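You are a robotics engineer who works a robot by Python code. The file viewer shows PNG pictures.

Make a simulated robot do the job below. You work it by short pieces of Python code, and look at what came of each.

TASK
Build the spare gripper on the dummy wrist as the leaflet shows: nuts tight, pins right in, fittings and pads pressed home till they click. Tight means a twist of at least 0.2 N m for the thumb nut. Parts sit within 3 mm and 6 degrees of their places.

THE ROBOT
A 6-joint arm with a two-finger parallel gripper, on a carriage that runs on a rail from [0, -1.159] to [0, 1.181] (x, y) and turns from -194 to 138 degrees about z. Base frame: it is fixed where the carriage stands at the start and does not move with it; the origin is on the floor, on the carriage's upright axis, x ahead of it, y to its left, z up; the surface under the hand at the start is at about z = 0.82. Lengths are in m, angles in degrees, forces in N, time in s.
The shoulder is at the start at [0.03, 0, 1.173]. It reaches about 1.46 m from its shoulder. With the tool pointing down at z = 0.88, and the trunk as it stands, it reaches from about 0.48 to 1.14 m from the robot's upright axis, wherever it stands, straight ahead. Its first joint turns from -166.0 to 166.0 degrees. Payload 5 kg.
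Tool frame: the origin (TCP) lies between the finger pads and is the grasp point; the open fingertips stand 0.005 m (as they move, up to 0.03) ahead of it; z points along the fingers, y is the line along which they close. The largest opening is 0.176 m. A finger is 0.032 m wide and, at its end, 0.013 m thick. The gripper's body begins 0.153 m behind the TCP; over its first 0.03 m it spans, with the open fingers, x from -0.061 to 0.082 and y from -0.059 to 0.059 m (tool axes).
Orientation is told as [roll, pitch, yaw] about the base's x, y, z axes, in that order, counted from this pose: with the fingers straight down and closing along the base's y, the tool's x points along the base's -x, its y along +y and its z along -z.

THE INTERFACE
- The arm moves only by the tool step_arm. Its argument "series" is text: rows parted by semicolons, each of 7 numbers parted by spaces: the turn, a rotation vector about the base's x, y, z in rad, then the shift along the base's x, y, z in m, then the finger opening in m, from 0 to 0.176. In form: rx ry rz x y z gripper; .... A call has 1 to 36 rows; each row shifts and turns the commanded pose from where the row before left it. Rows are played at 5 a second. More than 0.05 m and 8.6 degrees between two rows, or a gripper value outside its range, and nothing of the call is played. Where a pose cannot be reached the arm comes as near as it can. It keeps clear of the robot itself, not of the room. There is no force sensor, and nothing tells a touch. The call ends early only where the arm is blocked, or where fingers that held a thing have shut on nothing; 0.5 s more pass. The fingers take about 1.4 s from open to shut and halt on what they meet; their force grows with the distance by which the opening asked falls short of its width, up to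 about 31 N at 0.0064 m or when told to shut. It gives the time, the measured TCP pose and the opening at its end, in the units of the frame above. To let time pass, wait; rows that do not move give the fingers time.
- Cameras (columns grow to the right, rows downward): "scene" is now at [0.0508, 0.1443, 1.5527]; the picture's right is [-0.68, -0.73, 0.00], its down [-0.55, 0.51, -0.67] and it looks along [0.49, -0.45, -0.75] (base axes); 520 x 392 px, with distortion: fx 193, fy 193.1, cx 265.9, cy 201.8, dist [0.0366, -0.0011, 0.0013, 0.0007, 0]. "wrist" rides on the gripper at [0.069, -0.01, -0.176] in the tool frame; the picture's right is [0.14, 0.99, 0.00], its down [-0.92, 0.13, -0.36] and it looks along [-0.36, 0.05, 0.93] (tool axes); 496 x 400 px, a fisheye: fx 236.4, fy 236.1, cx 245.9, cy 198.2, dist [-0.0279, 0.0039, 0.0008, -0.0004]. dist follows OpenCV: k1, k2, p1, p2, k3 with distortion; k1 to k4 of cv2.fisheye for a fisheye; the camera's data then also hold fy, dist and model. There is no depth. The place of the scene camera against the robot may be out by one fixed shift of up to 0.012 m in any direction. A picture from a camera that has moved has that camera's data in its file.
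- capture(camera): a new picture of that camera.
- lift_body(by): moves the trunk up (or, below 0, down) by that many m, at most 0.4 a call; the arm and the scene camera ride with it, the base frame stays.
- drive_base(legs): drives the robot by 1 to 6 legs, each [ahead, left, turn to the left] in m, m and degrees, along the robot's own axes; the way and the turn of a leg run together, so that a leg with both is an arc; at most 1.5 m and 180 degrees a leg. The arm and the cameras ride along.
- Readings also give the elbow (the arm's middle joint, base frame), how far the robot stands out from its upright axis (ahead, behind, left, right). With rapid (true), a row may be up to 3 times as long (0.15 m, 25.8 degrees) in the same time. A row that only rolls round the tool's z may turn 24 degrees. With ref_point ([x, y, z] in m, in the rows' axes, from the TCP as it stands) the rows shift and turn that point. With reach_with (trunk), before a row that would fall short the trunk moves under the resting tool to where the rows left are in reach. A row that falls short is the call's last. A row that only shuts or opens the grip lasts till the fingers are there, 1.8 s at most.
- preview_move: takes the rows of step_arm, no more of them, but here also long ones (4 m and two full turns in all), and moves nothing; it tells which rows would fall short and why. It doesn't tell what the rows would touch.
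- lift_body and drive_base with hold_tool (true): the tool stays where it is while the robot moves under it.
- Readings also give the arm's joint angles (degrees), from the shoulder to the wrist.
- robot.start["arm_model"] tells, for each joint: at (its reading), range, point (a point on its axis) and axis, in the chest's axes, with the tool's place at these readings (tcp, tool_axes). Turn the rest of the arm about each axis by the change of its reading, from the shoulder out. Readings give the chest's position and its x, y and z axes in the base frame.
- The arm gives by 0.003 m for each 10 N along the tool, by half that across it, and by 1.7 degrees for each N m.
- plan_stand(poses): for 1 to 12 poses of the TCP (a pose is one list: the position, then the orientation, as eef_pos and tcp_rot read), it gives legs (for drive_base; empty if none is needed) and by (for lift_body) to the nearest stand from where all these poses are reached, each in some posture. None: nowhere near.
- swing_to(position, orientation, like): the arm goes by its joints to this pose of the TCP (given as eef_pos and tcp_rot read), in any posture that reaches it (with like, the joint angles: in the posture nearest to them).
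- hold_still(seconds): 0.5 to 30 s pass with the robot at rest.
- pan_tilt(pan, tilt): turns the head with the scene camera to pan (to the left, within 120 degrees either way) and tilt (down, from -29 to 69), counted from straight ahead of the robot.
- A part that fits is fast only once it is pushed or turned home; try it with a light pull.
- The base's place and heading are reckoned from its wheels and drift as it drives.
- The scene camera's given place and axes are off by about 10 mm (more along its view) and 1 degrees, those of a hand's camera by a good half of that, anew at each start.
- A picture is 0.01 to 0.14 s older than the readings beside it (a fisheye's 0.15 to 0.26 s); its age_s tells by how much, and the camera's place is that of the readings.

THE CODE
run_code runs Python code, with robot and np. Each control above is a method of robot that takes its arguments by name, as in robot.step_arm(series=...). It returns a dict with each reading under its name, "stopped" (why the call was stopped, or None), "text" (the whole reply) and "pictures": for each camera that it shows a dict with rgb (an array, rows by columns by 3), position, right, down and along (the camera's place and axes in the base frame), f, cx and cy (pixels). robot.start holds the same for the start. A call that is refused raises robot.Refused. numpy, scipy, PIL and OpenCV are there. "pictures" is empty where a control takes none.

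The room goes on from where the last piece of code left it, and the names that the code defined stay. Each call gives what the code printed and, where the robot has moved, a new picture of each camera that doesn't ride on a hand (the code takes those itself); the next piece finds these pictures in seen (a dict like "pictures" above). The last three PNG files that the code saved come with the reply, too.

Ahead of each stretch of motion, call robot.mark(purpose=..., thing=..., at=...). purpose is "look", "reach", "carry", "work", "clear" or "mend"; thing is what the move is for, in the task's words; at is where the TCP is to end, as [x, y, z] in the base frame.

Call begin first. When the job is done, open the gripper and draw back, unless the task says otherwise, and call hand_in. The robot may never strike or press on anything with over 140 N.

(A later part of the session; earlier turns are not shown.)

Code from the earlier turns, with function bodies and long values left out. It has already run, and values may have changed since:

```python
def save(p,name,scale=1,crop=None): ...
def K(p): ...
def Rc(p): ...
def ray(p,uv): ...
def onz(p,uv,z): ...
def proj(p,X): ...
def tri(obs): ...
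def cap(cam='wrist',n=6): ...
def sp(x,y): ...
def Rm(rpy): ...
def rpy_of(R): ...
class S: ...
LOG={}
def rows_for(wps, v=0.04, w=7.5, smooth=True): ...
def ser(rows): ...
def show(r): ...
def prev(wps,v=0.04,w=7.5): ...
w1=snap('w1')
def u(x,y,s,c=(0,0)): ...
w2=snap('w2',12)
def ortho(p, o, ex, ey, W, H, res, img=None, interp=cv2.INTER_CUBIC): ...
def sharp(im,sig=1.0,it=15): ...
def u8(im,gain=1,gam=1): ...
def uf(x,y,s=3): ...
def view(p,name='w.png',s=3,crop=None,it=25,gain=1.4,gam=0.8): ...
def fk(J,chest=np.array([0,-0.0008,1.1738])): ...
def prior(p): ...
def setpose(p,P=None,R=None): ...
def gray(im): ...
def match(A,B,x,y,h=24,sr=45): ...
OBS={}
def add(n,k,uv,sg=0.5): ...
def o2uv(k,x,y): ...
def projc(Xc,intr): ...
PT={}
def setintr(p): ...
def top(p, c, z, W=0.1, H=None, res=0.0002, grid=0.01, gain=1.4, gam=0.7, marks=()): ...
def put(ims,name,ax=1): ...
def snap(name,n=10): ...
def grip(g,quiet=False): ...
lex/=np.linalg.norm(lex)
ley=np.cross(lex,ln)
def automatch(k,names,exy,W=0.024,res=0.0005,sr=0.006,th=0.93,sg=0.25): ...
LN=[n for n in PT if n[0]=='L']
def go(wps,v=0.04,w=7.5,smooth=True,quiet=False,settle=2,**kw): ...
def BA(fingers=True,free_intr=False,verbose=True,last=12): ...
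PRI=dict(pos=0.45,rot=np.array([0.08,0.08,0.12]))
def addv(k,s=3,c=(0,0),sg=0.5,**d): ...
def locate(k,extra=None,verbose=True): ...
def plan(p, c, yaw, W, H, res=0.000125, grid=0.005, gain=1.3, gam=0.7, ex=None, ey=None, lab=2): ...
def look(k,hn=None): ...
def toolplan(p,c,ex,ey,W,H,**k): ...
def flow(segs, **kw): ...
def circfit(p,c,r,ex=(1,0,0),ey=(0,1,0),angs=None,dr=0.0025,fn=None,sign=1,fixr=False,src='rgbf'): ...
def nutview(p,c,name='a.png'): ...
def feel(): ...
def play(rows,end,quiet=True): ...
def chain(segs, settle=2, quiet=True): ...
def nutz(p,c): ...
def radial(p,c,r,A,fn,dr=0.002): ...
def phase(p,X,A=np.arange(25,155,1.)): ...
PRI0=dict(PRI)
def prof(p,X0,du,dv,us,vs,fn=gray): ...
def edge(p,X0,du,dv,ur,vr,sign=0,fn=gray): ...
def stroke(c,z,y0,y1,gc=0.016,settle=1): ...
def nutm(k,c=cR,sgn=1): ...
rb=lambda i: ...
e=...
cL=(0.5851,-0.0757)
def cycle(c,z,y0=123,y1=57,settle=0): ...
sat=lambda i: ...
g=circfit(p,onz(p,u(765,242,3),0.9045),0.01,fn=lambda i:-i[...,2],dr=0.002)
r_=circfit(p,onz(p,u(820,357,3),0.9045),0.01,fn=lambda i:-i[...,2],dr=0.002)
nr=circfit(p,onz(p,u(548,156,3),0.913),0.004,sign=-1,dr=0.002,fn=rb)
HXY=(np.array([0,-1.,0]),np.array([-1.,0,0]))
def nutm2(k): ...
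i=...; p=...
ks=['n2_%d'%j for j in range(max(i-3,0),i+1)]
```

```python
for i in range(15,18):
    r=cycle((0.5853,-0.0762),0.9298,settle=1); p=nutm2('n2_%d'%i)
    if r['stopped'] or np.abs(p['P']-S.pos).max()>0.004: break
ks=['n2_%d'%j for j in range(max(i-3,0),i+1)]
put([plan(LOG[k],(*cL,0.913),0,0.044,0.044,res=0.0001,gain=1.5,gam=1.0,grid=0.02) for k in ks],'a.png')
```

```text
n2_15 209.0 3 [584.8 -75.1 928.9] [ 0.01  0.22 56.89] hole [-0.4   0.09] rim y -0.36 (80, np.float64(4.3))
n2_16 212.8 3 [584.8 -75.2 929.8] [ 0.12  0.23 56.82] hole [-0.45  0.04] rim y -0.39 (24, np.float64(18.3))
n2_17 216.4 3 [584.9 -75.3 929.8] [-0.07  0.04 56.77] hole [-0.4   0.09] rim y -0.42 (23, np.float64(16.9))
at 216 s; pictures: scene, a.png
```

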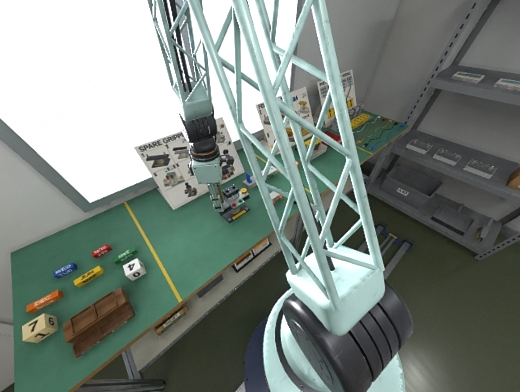

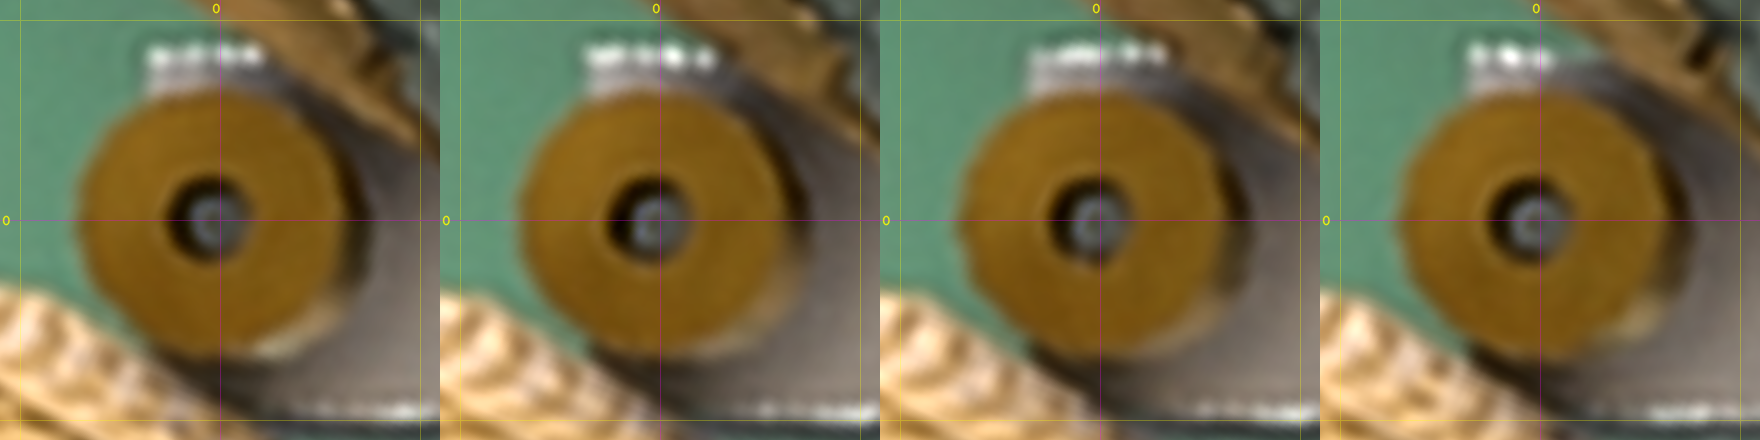

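```python
chain([([(None,[0,0,99],None)],0.01,21.5,False),('g',0.016),([(None,[0,0,63],None)],0.01,6,False),([(None,[0,0,60],0.036)],0.01,4,False),([(None,[0,0,57],0.036)],0.01,2,False)],settle=2); feel()
p=nutm2('n2_18')
ks=['n2_%d'%j for j in range(15,19)]
put([plan(LOG[k],(*cL,0.913),0,0.044,0.044,res=0.0001,gain=1.5,gam=1.0,grid=0.02) for k in ks],'a.png')
# fittings
print('green top',tri([(LOG['w20'],u(887,201,3)),(LOG['w26'],u(262,596,3)),(LOG['w25'],u(386,61,3)),(w2,uf(1220,1126))]))
print('red top',tri([(LOG['w26'],u(178,293,3)),(w2,uf(1329,916)),(w1,u(437,638,2.5))]))
view(LOG['w26'],'b.png',10,(40,80,120,215))
```

```text
P [ 0.5849 -0.0752  0.9303] err [-0.4  1.   0.5] rot err [-0.03 -0.07 -0.01] gap 0.0363
n2_18 220.2 3 [585.1 -75.  929. ] [ 0.07  0.06 56.9 ] hole [-0.39  0.07] rim y -0.36 (12, np.float64(9.4))
green top (array([ 0.6411, -0.4333,  0.8474]), [array([-0.2,  0.7]), array([ 0.4, -0.3]), array([-1. ,  0.3]), array([ 0. , -0.5])])
red top (array([ 0.7285, -0.5134,  0.8486]), [array([-0.2, -0.1]), array([ 0.2, -0.3]), array([-0.1,  0.1])])
at 220 s; pictures: scene, a.png, b.png
```

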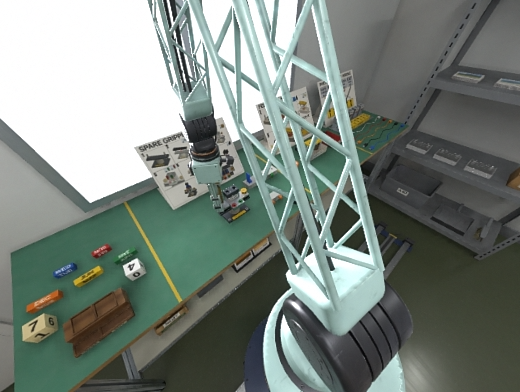

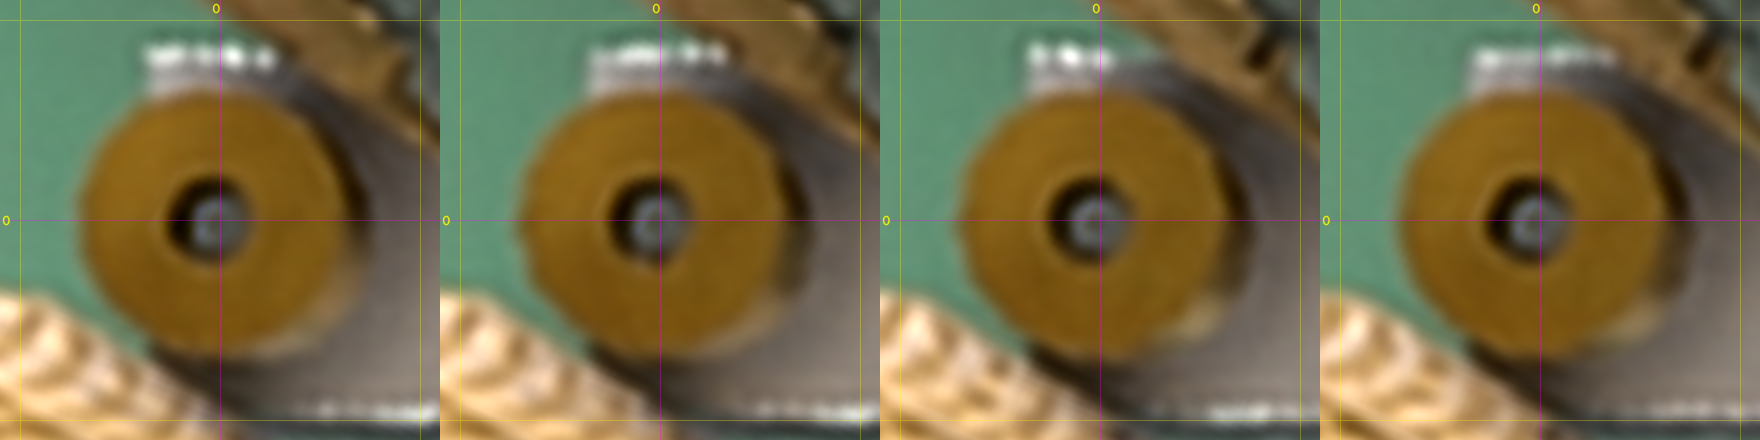

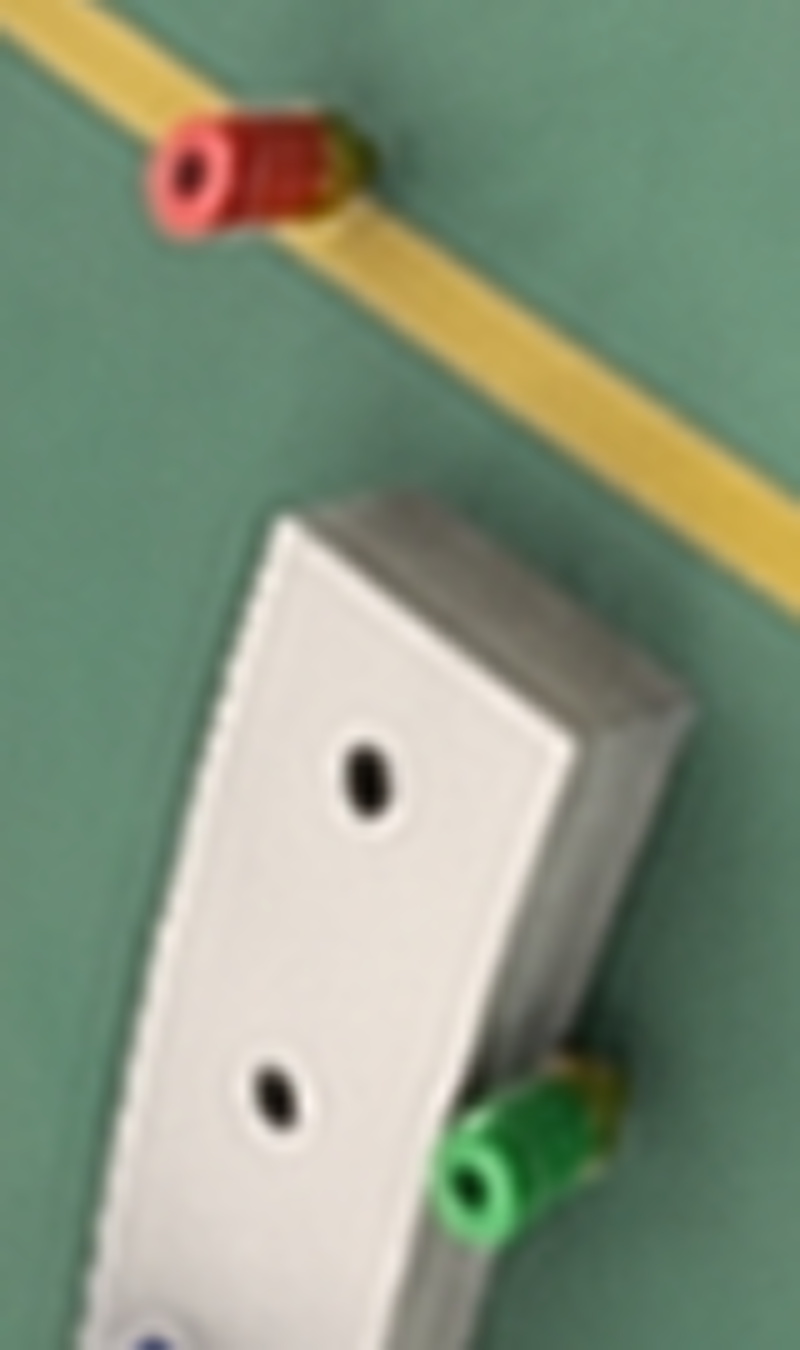

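```python
robot.mark(purpose='clear',thing='second thumb nut',at=[0.585,-0.078,1.005])
go([([0.5853,-0.0762,1.002],[0,0,60],None)],v=0.03,settle=0,quiet=True)
robot.mark(purpose='reach',thing='green fitting',at=[0.632,-0.4333,0.865])
r=go([([0.60,-0.20,1.005],[0,0,40],0.032),([0.6315,-0.42,0.96],[0,0,0],0.03),([0.6315,-0.434,0.895],None,None)],v=0.04,settle=3)
p=look('w30'); view(p)
put([plan(p,(0.6411,-0.4333,0.848),0,0.06,0.06,res=0.0001,gain=1.1),plan(p,(0.6411,-0.4333,0.842),0,0.06,0.06,res=0.0001,gain=1.1)],'a.png')
```

```text
t 224.6 pos [0.6313, -0.4333, 0.8948] rot [0.2, -0.1, 0.1] gap 0.0303 err_mm [-0.2  0.7 -0.2] stopped None J [35.8, 42.9, 0.0, 108.4, 0.2, 28.8, -36.2]
['y2', 'y3', 'hole2']
w30 7 pts d [ 0.04 -0.42  0.35  0.07  0.01 -0.03] rms 0.42 P [ 0.631  -0.4333  0.8953] P-cmd [-0.5  0.7  0.3] rpy [ 0.18 -0.03  0.11]
at 225 s; pictures: scene, w.png, a.png
```

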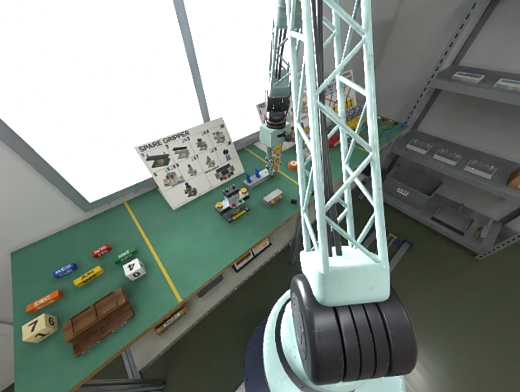

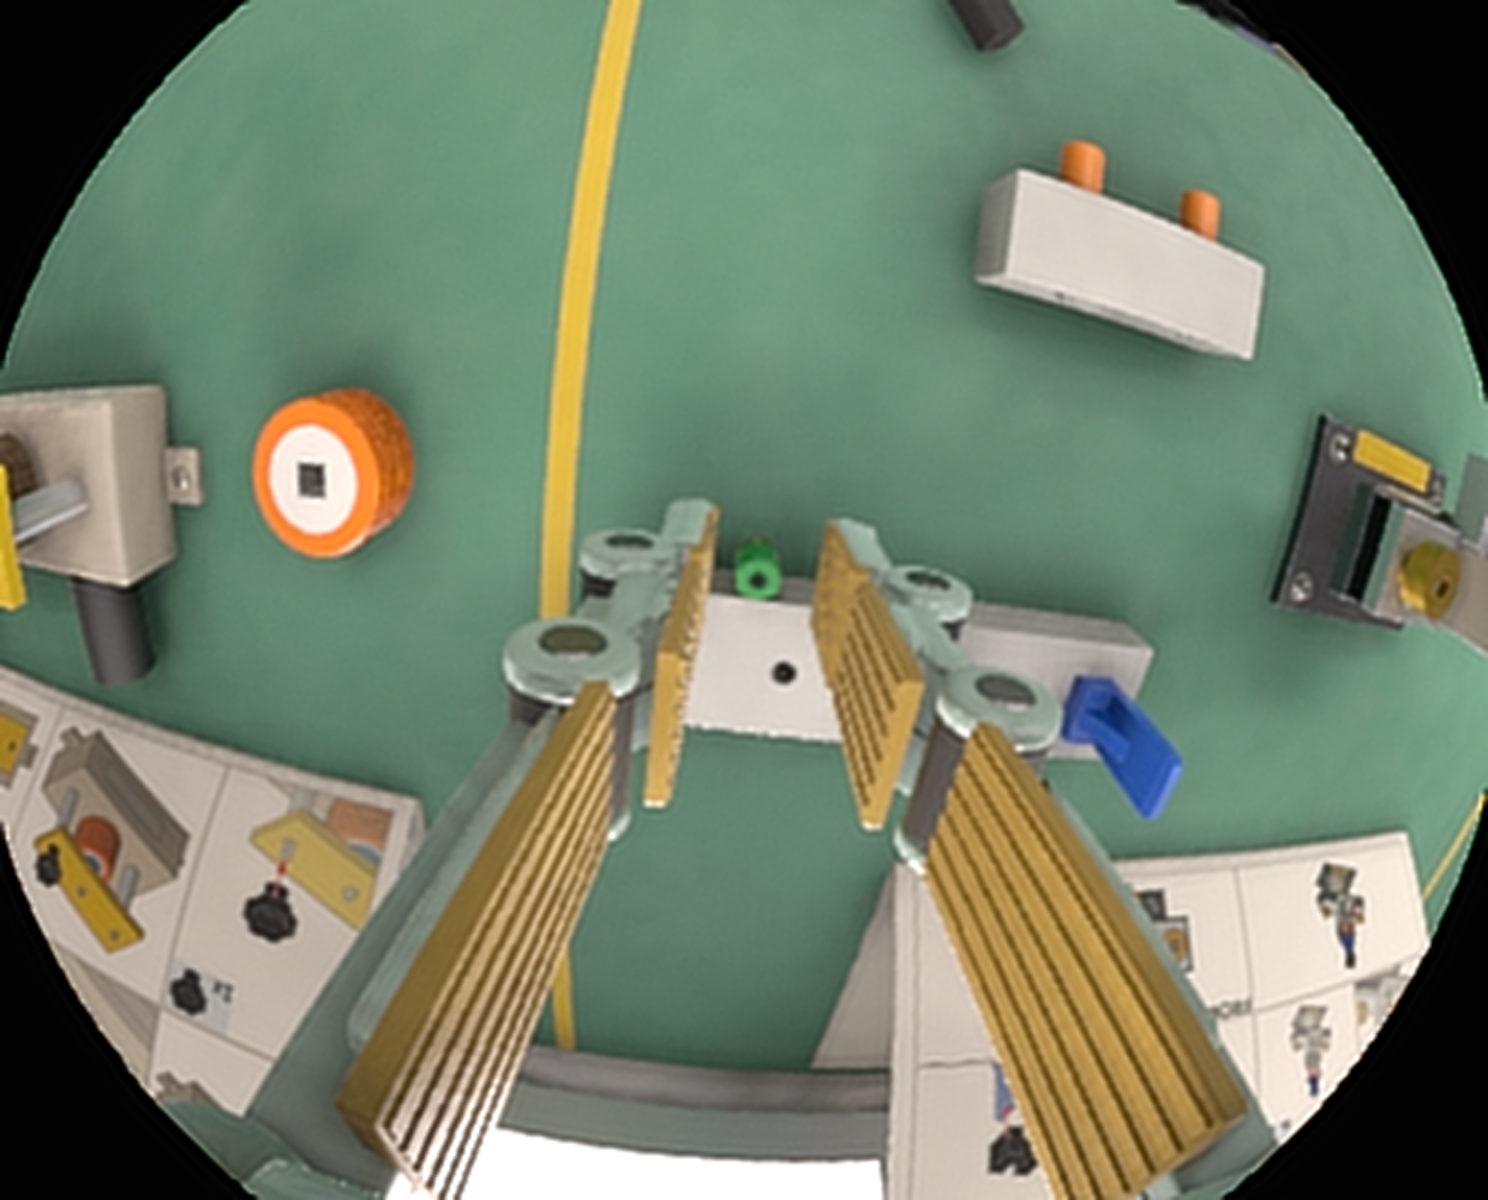

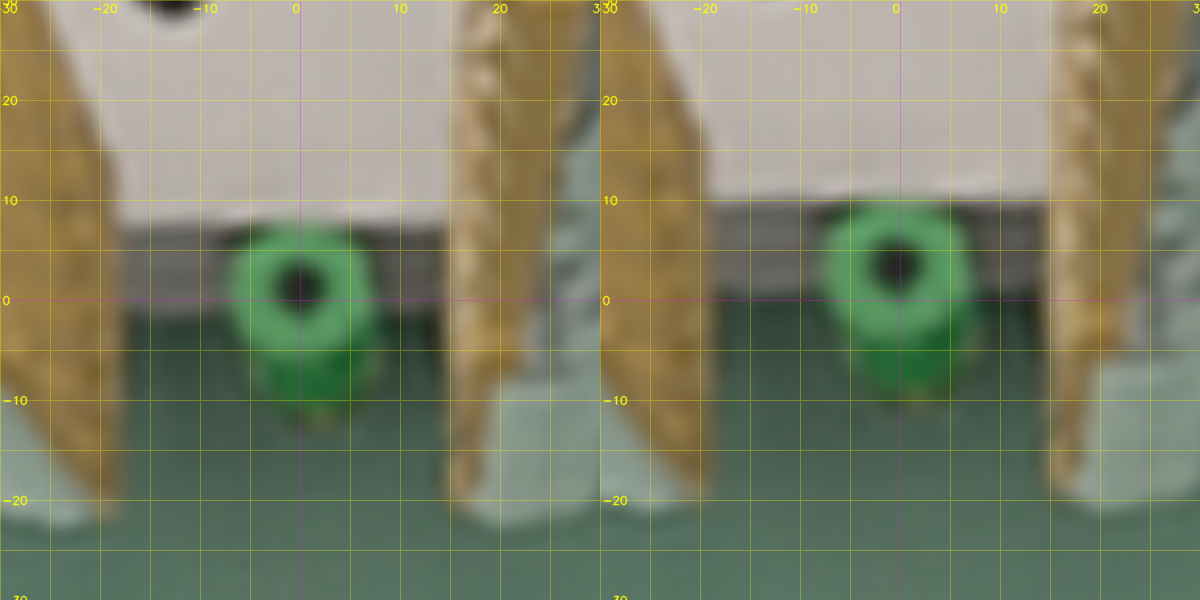

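```python
# drop the repetitive stroke pictures from the map, add the fittings and the pin block
for n in OBS:
    for k in list(OBS[n]):
        if (k.startswith('n1_') and k not in('n1_open','n1_end')) or (k.startswith('n2_') and k!='n2_0') or k in('w23','w24','w17','w18','w29'): del OBS[n][k]
for n in('y2','y3'): OBS[n].pop('w30',None)
LOG['w25']['loose']=3
addv('w30',3,k3=(1019,169),k2=(1006,278),k4=(1265,266),k1=(1252,359),s4=(1340,447),s2=(1300,586),gtop=(758,581),wheel=(311,480))
addv('w26',3,gtop=(262,596),rtop=(178,293),wheel=(492,214),nut2=(764,546)); addv('w20',3,gtop=(887,201)); addv('w25',3,gtop=(386,61),k2=(693,39),k3=(787,3),k4=(908,239),k1=(807,279))
addv('w22',3,k2=(1121,264),k3=(1175,326),k4=(1032,502),k1=(969,448),s2=(667,471))
add('gtop','w2',uf(1220,1126));add('rtop','w2',uf(1329,916));addv('w1',2.5,rtop=(437,638));addv('w0',2,wheel=(466,479))
addv('w28',3,s1=(721,407),NR=(1048,237));addv('n2_0',3,s3=(820,428),s4=(707,200))
addv('w19',3,sg=0.3,GP=(724,410),RP=(832,425))
import time;t0=time.time();BA(last=14);print(time.time()-t0)
print({k:PT[k] for k in ['gtop','rtop','GP','RP','NR','k1','k2','k3','k4','hole1','hole2','nut1','nut2','wheel']})
r=go([([0.6333,-0.4339,0.885],None,0.028),([0.6333,-0.4339,0.866],None,None)],v=0.012,settle=2)
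p=look('w31',['hole1','hole2','wheel'])
put([plan(p,PT['gtop'],0,0.06,0.06,res=0.0001,gain=1.1)],'a.png')
```

```text
cost 179.0 rms 0.202 mount [-3.78 -4.28 16.91  0.47 -0.66  0.44] sd [0.27 0.23 0.94 0.04 0.05 0.05] intr [ 0.  0.  0. -0.] fing [-0.45  0.27 30.73  4.84] [0.06, 0.176]
w13 [-0.04 -0.31 -0.53  0.01  0.03  0.09]
w16 [ 0.39  0.57  0.85  0.02 -0.04  0.03]
w19 [ 0.22  0.79 -0.47  0.    0.02 -0.05]
w20 [-0.57  0.83  0.3  -0.    0.03  0.1 ]
w21 [ 0.04  0.23 -0.87 -0.04  0.07  0.06]
w22 [ 0.12 -0.07 -0.13 -0.07  0.04  0.01]
w25 [-0.27 -0.35  0.07 -0.13 -0.01  0.51]
n1_open [-0.17 -0.06 -0.18  0.01  0.04  0.04]
n1_end [-0.06  0.11  0.42 -0.01 -0.02 -0.01]
w26 [ 0.3  -0.05  0.04  0.   -0.02 -0.04]
w27 [ 0.1  -0.3  -0.22 -0.02  0.02 -0.08]
w28 [ 0.41  0.14  0.15  0.   -0.05 -0.07]
n2_0 [-0.04 -0.43 -0.02  0.06  0.02  0.01]
w30 [-0.25 -0.44  0.17  0.04  0.   -0.09]
finger res [[-0.2, -0.1], [0.3, 0.6], [-0.9, 0.7], [-0.7, 0.1], [-0.0, 0.2], [-1.1, 0.5], [0.7, -0.3], [-0.3, -1.1]]
bad [('L18', 'w30', array([-1.2,  0.3])), ('t2', 'w4', array([-0.2, -1.2])), ('t2', 'w1', array([ 1.2, -0.1])), ('k1', 'w25', array([ 1.4, -0.4])), ('gtop', 'w25', array([-1.3,  0.2]))]
4.0491251945495605
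{'gtop': array([ 0.6411, -0.4333,  0.8484]), 'rtop': array([ 0.728 , -0.5132,  0.8493]), 'GP': array([ 0.5467, -0.1567,  0.9073]), 'RP': array([ 0.5468, -0.123 ,  0.9075]), 'NR': array([ 0.5853, -0.2036,  0.9123]), 'k1': array([ 0.5361, -0.2738,  0.8497]), 'k2': array([ 0.5358, -0.3741,  0.8505]), 'k3': array([ 0.5001, -0.3747,  0.8501]), 'k4': array([ 0.5   , -0.2741,  0.8497]), 'hole1': array([ 0.6754, -0.4642,  0.8435]), 'hole2': array([ 0.6747, -0.4196,  0.8434]), 'nut1': array([ 0.5988, -0.3334,  0.8354]), 'nut2': array([ 0.5006, -0.55  ,  0.8354]), 'wheel': array([ 0.6252, -0.5898,  0.8477])}
t 225.9 pos [0.6319, -0.4324, 0.866] rot [0.2, 0.0, 0.1] gap 0.0271 err_mm [-1.4  1.5  0. ] stopped None J [35.7, 45.2, 0.0, 108.4, 0.2, 26.5, -36.1]
['hole2', 'wheel']
w31 5 pts d [ 0.45 -0.23 -0.05 -0.07  0.04 -0.1 ] rms 0.15 P [ 0.6326 -0.4331  0.8656] P-cmd [-0.7  0.8 -0.4] rpy [ 0.06 -0.01  0.07]
at 226 s; pictures: scene, a.png
```

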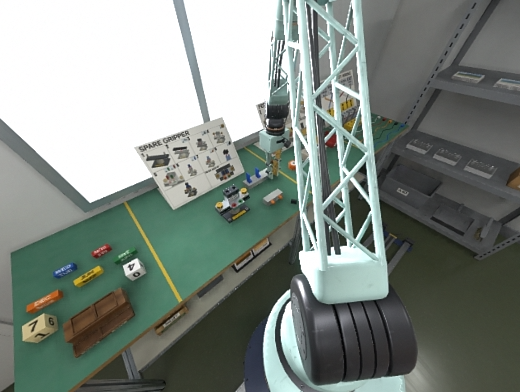

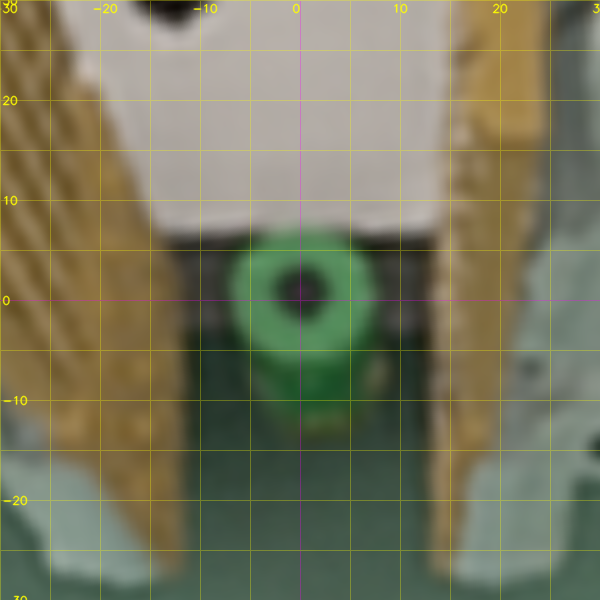

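```python
chain([('g',0.005)],settle=1); feel()
p=look('w32',['hole1','hole2','wheel'])
def fit_top(p,c): return circfit(p,c,0.0028,sign=-1,dr=0.0018,fn=lambda i:i.max(2))
f0=fit_top(LOG['w31'],(0.6413,-0.4335,0.8495)); f=fit_top(p,(0.6413,-0.4335,0.8495)); print(f0,f)
im1=plan(p,f[0],0,0.06,0.06,res=0.0001,gain=1.1)
if 0.010<S.last['finger_gap']<0.017:
    inh=p['R'].T@(f[0]-p['P']); print('in hand',inh); Rg=p['R'].copy()
    robot.mark(purpose='carry',thing='green fitting',at=[0.538,-0.1567,0.945])
    r=go([([0.631,-0.4339,0.895],None,None),([0.60,-0.39,0.95],None,None),([0.536,-0.22,0.99],None,None),([0.538,-0.1575,0.985],None,None),([0.538,-0.1575,0.961],None,None)],v=0.028,settle=3)
    HN=['s1','s2','s3','s4','hole1','hole2','wheel','RP','NR']
    p=look('w33'); top_=p['P']+p['R']@inh; f=fit_top(p,top_); print(top_,f)
    put([im1,plan(p,f[0],0,0.06,0.06,res=0.0001,gain=1.1),plan(p,PT['GP'],0,0.06,0.06,res=0.0001,gain=1.1)],'a.png')
view(p)
```

```text
P [ 0.6322 -0.4329  0.8657] err [-1.1  1.  -0.3] rot err [ 0.12 -0.09  0.17] gap 0.0134
['wheel']
w32 5 pts d [ 0.38 -0.27 -0.12 -0.1   0.02 -0.07] rms 0.12 P [ 0.6326 -0.4332  0.8655] P-cmd [-0.7  0.7 -0.5] rpy [ 0.03 -0.06  0.1 ]
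(array([ 0.6414, -0.4336,  0.8495]), np.float64(0.0025521612046362917), np.float64(0.1)) (array([ 0.6411, -0.4333,  0.8495]), np.float64(0.002649790024149605), np.float64(0.04))
in hand [-0.0085 -0.0001  0.0161]
t 230.6 pos [0.5377, -0.1566, 0.9611] rot [0.2, -0.1, 0.1] gap 0.0134 err_mm [-0.3  0.9  0.1] stopped None J [17.2, 27.8, 0.0, 134.2, 0.3, 18.0, -17.6]
['hole1', 'hole2', 'wheel']
w33 14 pts d [ 0.32  0.12 -0.16  0.01  0.01 -0.04] rms 0.09 P [ 0.5381 -0.1563  0.9611] P-cmd [0.1 1.2 0.1] rpy [ 0.12 -0.06  0.09]
[ 0.5467 -0.1563  0.9451] (array([ 0.5468, -0.1564,  0.9451]), np.float64(0.0026859670835814344), np.float64(0.1))
at 231 s; pictures: scene, a.png, w.png
```

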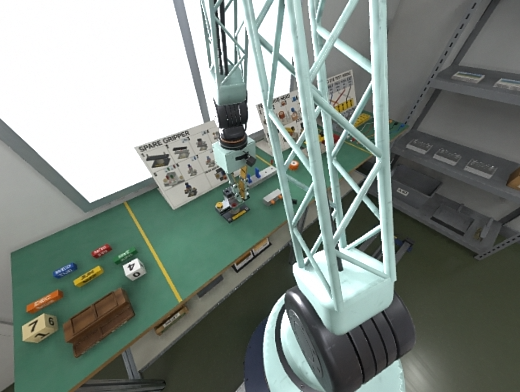

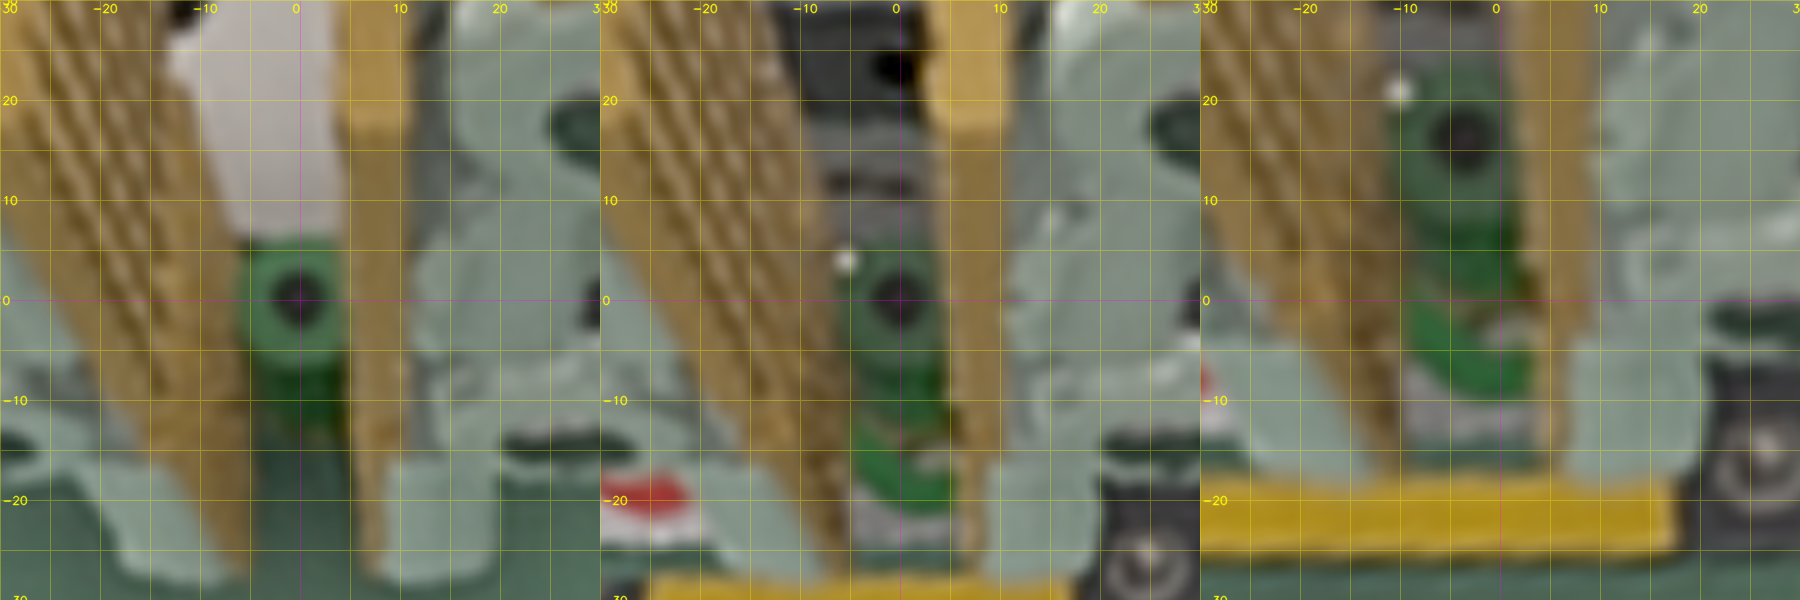

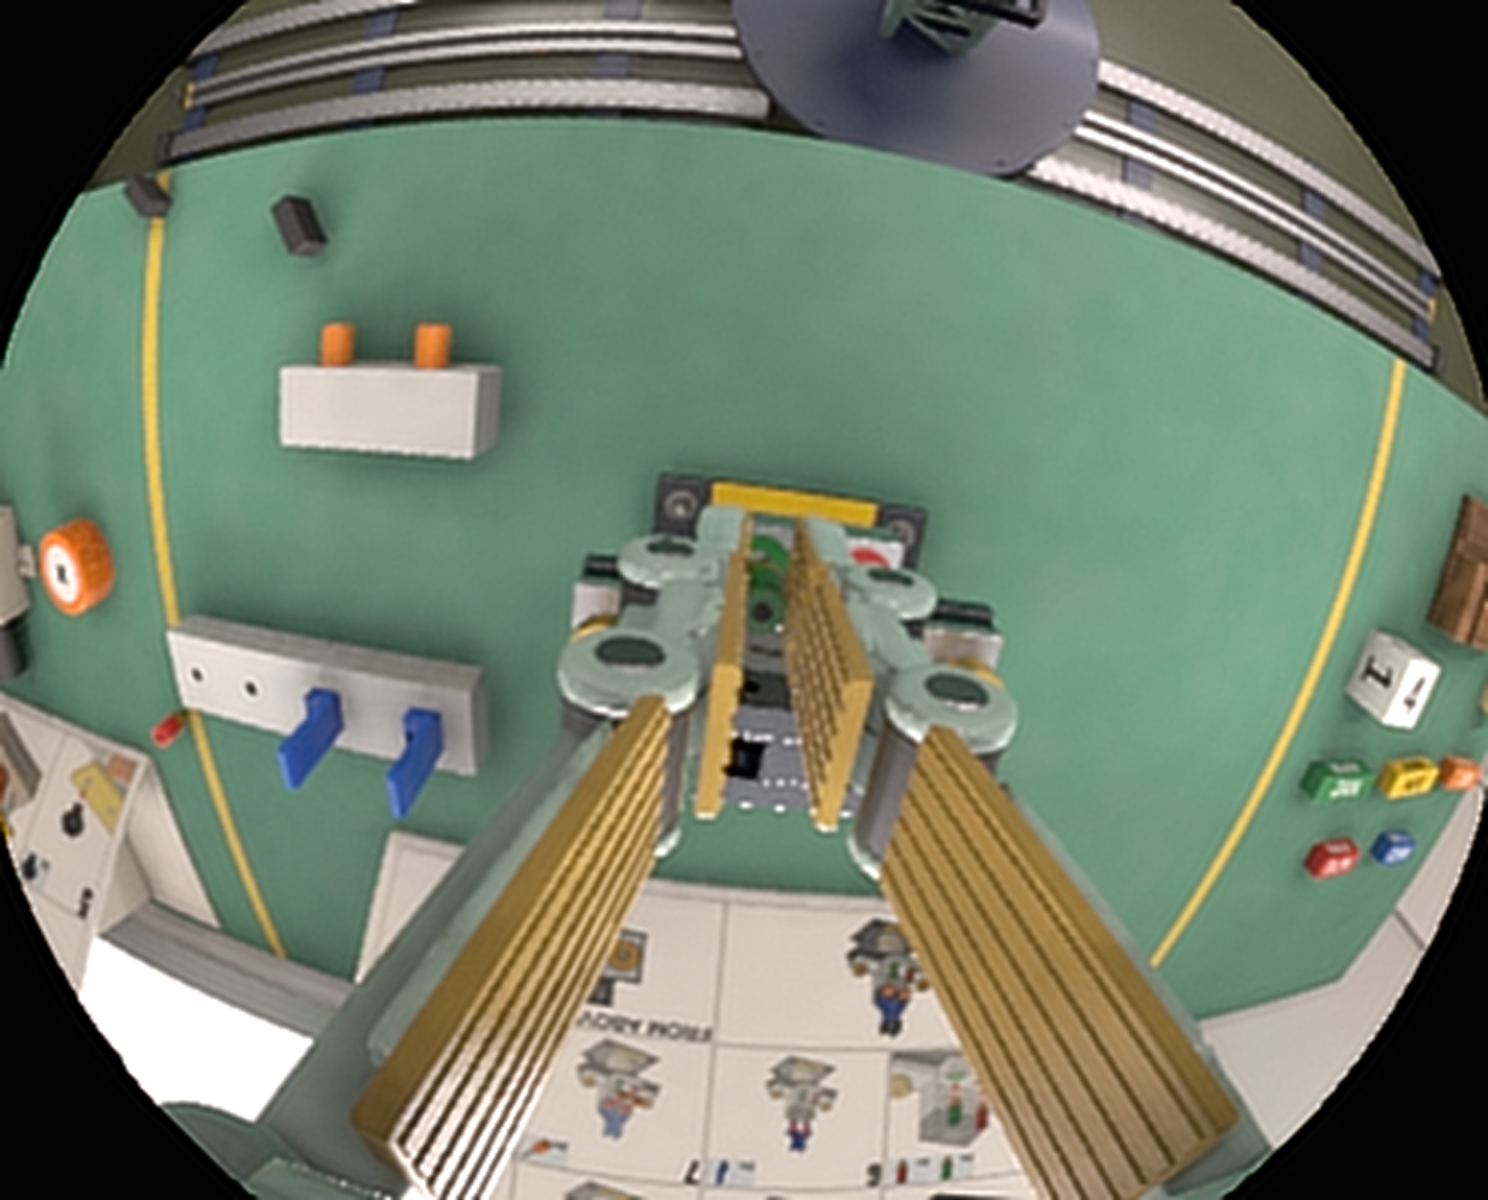

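```python
r=go([([0.538,-0.1579,0.957],None,None),([0.538,-0.1579,0.949],None,None)],v=0.003,settle=1); P,e,a=feel()
if e[2]<2.5:
    robot.mark(purpose='work',thing='green fitting',at=[0.538,-0.1567,0.942])
    r=go([([0.538,-0.1579,0.940],None,None)],v=0.003,settle=1); P,e,a=feel()
def inhand(p,inh):
    t=p['P']+p['R']@inh; f=fit_top(p,t); print('  top',f[0],'shift in hand',((f[0]-t)*1000).round(2),f[2]); return f[0]
p=look('w34'); t=inhand(p,inh)
put([plan(p,t,0,0.06,0.06,res=0.0001,gain=1.3)],'a.png')
```

```text
t 232.1 pos [0.5372, -0.1577, 0.9497] rot [0.2, -0.1, 0.2] gap 0.0134 err_mm [-0.8  0.2  0.7] stopped None J [17.2, 28.9, 0.0, 134.5, 0.4, 16.5, -17.8]
  P [ 0.5375 -0.1574  0.9495] err [-0.5  0.5  0.5] rot err [ 0.08 -0.1   0.2 ] gap 0.0134
t 233.2 pos [0.5386, -0.1576, 0.9446] rot [0.1, -0.3, 0.2] gap 0.0134 err_mm [0.6 0.3 4.6] stopped None J [17.3, 29.4, 0.0, 134.7, 0.6, 15.6, -18.0]
  P [ 0.5385 -0.1573  0.9447] err [0.5 0.6 4.7] rot err [ 0.04 -0.35  0.13] gap 0.0134
['hole1', 'hole2']
w34 12 pts d [-0.17  0.59 -0.05  0.17 -0.01  0.08] rms 0.12 P [ 0.5383 -0.1567  0.9447] P-cmd [0.3 1.2 4.7] rpy [ 0.21 -0.36  0.22]
  top [ 0.5471 -0.1567  0.9287] shift in hand [ 0.16 -0.    0.  ] 0.12
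at 233 s; pictures: scene, a.png
```

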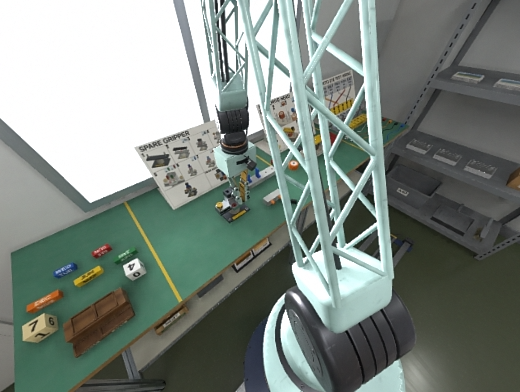

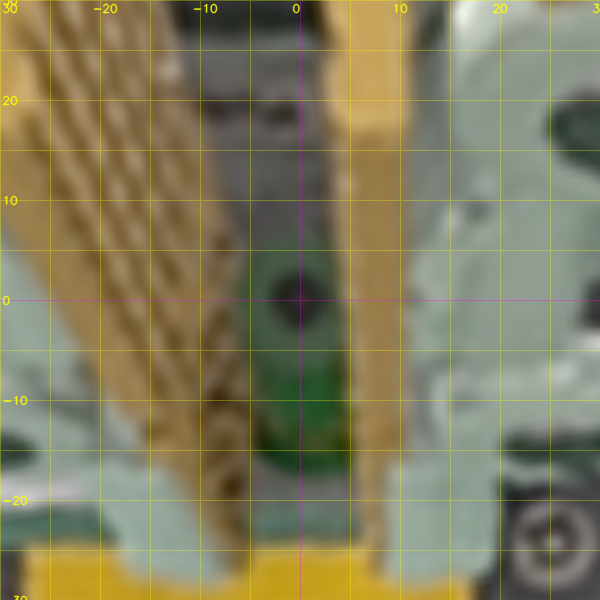

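```python
r=go([([0.538,-0.1579,0.935],None,None)],v=0.002,settle=1); P,e,a=feel()
p=look('w35'); t=inhand(p,inh)
put([plan(p,t,0,0.06,0.06,res=0.0001,gain=1.3)],'a.png')
```

```text
t 234.3 pos [0.5383, -0.1563, 0.9412] rot [0.2, -0.6, 0.2] gap 0.0134 err_mm [0.3 1.6 6.2] stopped None J [17.3, 29.7, 0.0, 134.8, 1.2, 15.1, -18.7]
  P [ 0.5383 -0.157   0.9413] err [0.3 0.9 6.3] rot err [ 0.18 -0.52  0.2 ] gap 0.0134
['hole1', 'hole2', 'wheel']
w35 13 pts d [-0.13  0.12  0.28 -0.03 -0.03 -0.01] rms 0.13 P [ 0.5382 -0.1568  0.9415] P-cmd [0.2 1.1 6.5] rpy [ 0.15 -0.55  0.19]
  top [ 0.5482 -0.1565  0.9256] shift in hand [1.34 0.38 0.  ] 0.1
at 234 s; pictures: scene, a.png
```

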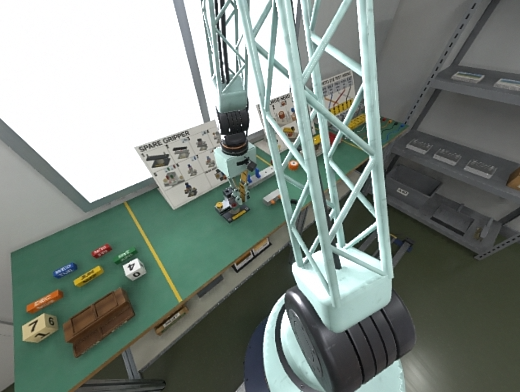

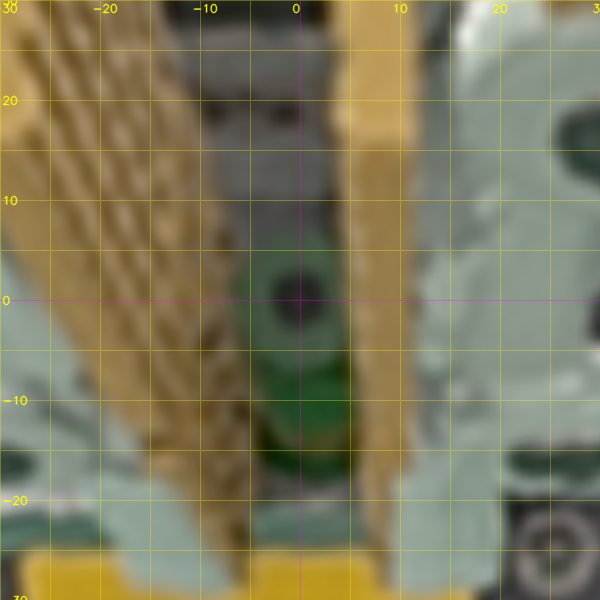

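```python
r=go([([0.538,-0.1579,0.9440],None,None)],v=0.003,settle=2); P,e,a=feel()
p=look('w36'); t=inhand(p,inh)
def along_ray(p,t,xy):
    d=t-p['position']; s=((np.array(xy)-p['position'][:2])@d[:2])/(d[:2]@d[:2]); return p['position']+s*d
for k in ('w34','w35','w36'): print(k,along_ray(LOG[k],inhand(LOG[k],inh),PT['GP'][:2]))
gt=PT['gtop']
def side(p,c,W=0.04,H=0.05,res=0.0001,**k):
    d=np.array(c)-p['position']; d[2]=0; d/=np.linalg.norm(d); return plan(p,c,0,W,H,res=res,ex=[d[1],-d[0],0],ey=[0,0,-1],**k)
put([side(LOG[k],[*gt[:2],0.835],gain=1.5) for k in ('w26','w19','w2')]+[side(LOG[k],[*PT['rtop'][:2],0.835],gain=1.5) for k in ('w2',)],'a.png')
```

```text
t 235.6 pos [0.5384, -0.1564, 0.9412] rot [0.2, -0.3, 0.2] gap 0.0134 err_mm [ 0.4  1.5 -2.8] stopped None J [17.3, 29.7, 0.0, 134.7, 1.0, 15.5, -18.5]
  P [ 0.5381 -0.1567  0.9418] err [ 0.1  1.2 -2.2] rot err [ 0.16 -0.25  0.2 ] gap 0.0134
['hole1', 'hole2', 'wheel']
w36 14 pts d [-0.16 -0.19 -0.78 -0.09  0.14 -0.  ] rms 0.15 P [ 0.538  -0.1569  0.941 ] P-cmd [-0.  1. -3.] rpy [ 0.07 -0.11  0.2 ]
  top [ 0.5483 -0.1566  0.925 ] shift in hand [1.76 0.35 0.  ] 0.11
  top [ 0.5471 -0.1567  0.9287] shift in hand [ 0.16 -0.    0.  ] 0.12
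w34 [ 0.5467 -0.1568  0.9295]
  top [ 0.5482 -0.1565  0.9256] shift in hand [1.34 0.38 0.  ] 0.1
w35 [ 0.5467 -0.1568  0.9289]
  top [ 0.5483 -0.1566  0.925 ] shift in hand [1.76 0.35 0.  ] 0.11
w36 [ 0.5467 -0.1569  0.9286]
at 236 s; pictures: scene, a.png
```

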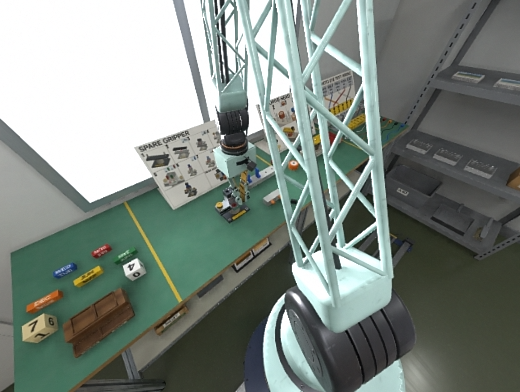

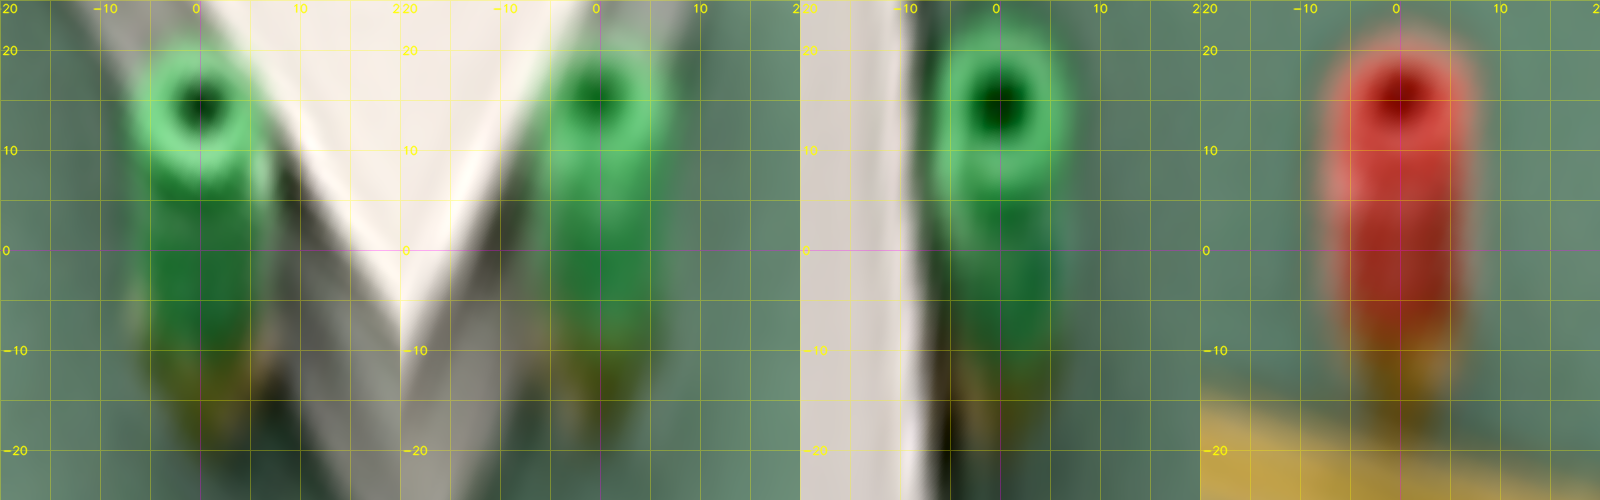

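```python
robot.mark(purpose='clear',thing='green fitting',at=[0.538,-0.16,0.995])
chain([([([0.538,-0.1579,0.9415],None,None)],0.004,10,False),('g',0.026),([([0.537,-0.158,0.97],None,None),([0.536,-0.175,0.995],None,None)],0.025,8,True)],settle=0)
robot.mark(purpose='reach',thing='red fitting',at=[0.723,-0.5132,0.866])
r=go([([0.56,-0.24,0.995],None,None),([0.718,-0.50,0.955],None,None),([0.7235,-0.514,0.895],None,None)],v=0.045,settle=3)
p=look('w37'); view(p); f=fit_top(p,(*PT['rtop'][:2],0.8495)); print(f)
put([plan(p,f[0],0,0.06,0.06,res=0.0001,gain=1.1)],'a.png')
```

```text
t 240.6 pos [0.7247, -0.5149, 0.8951] rot [0.1, 0.0, 0.1] gap 0.0262 err_mm [ 1.2 -0.9  0.1] stopped None J [36.5, 49.9, 0.0, 89.9, 0.2, 40.2, -36.9]
['hole1', 'hole2', 'wheel']
w37 10 pts d [-0.19  0.18  0.5   0.01  0.02  0.03] rms 0.16 P [ 0.7244 -0.5136  0.8952] P-cmd [0.9 0.4 0.2] rpy [ 0.11 -0.03  0.22]
(array([ 0.7283, -0.5137,  0.8495]), np.float64(0.002337694881661656), np.float64(0.05))
at 241 s; pictures: scene, w.png, a.png
```

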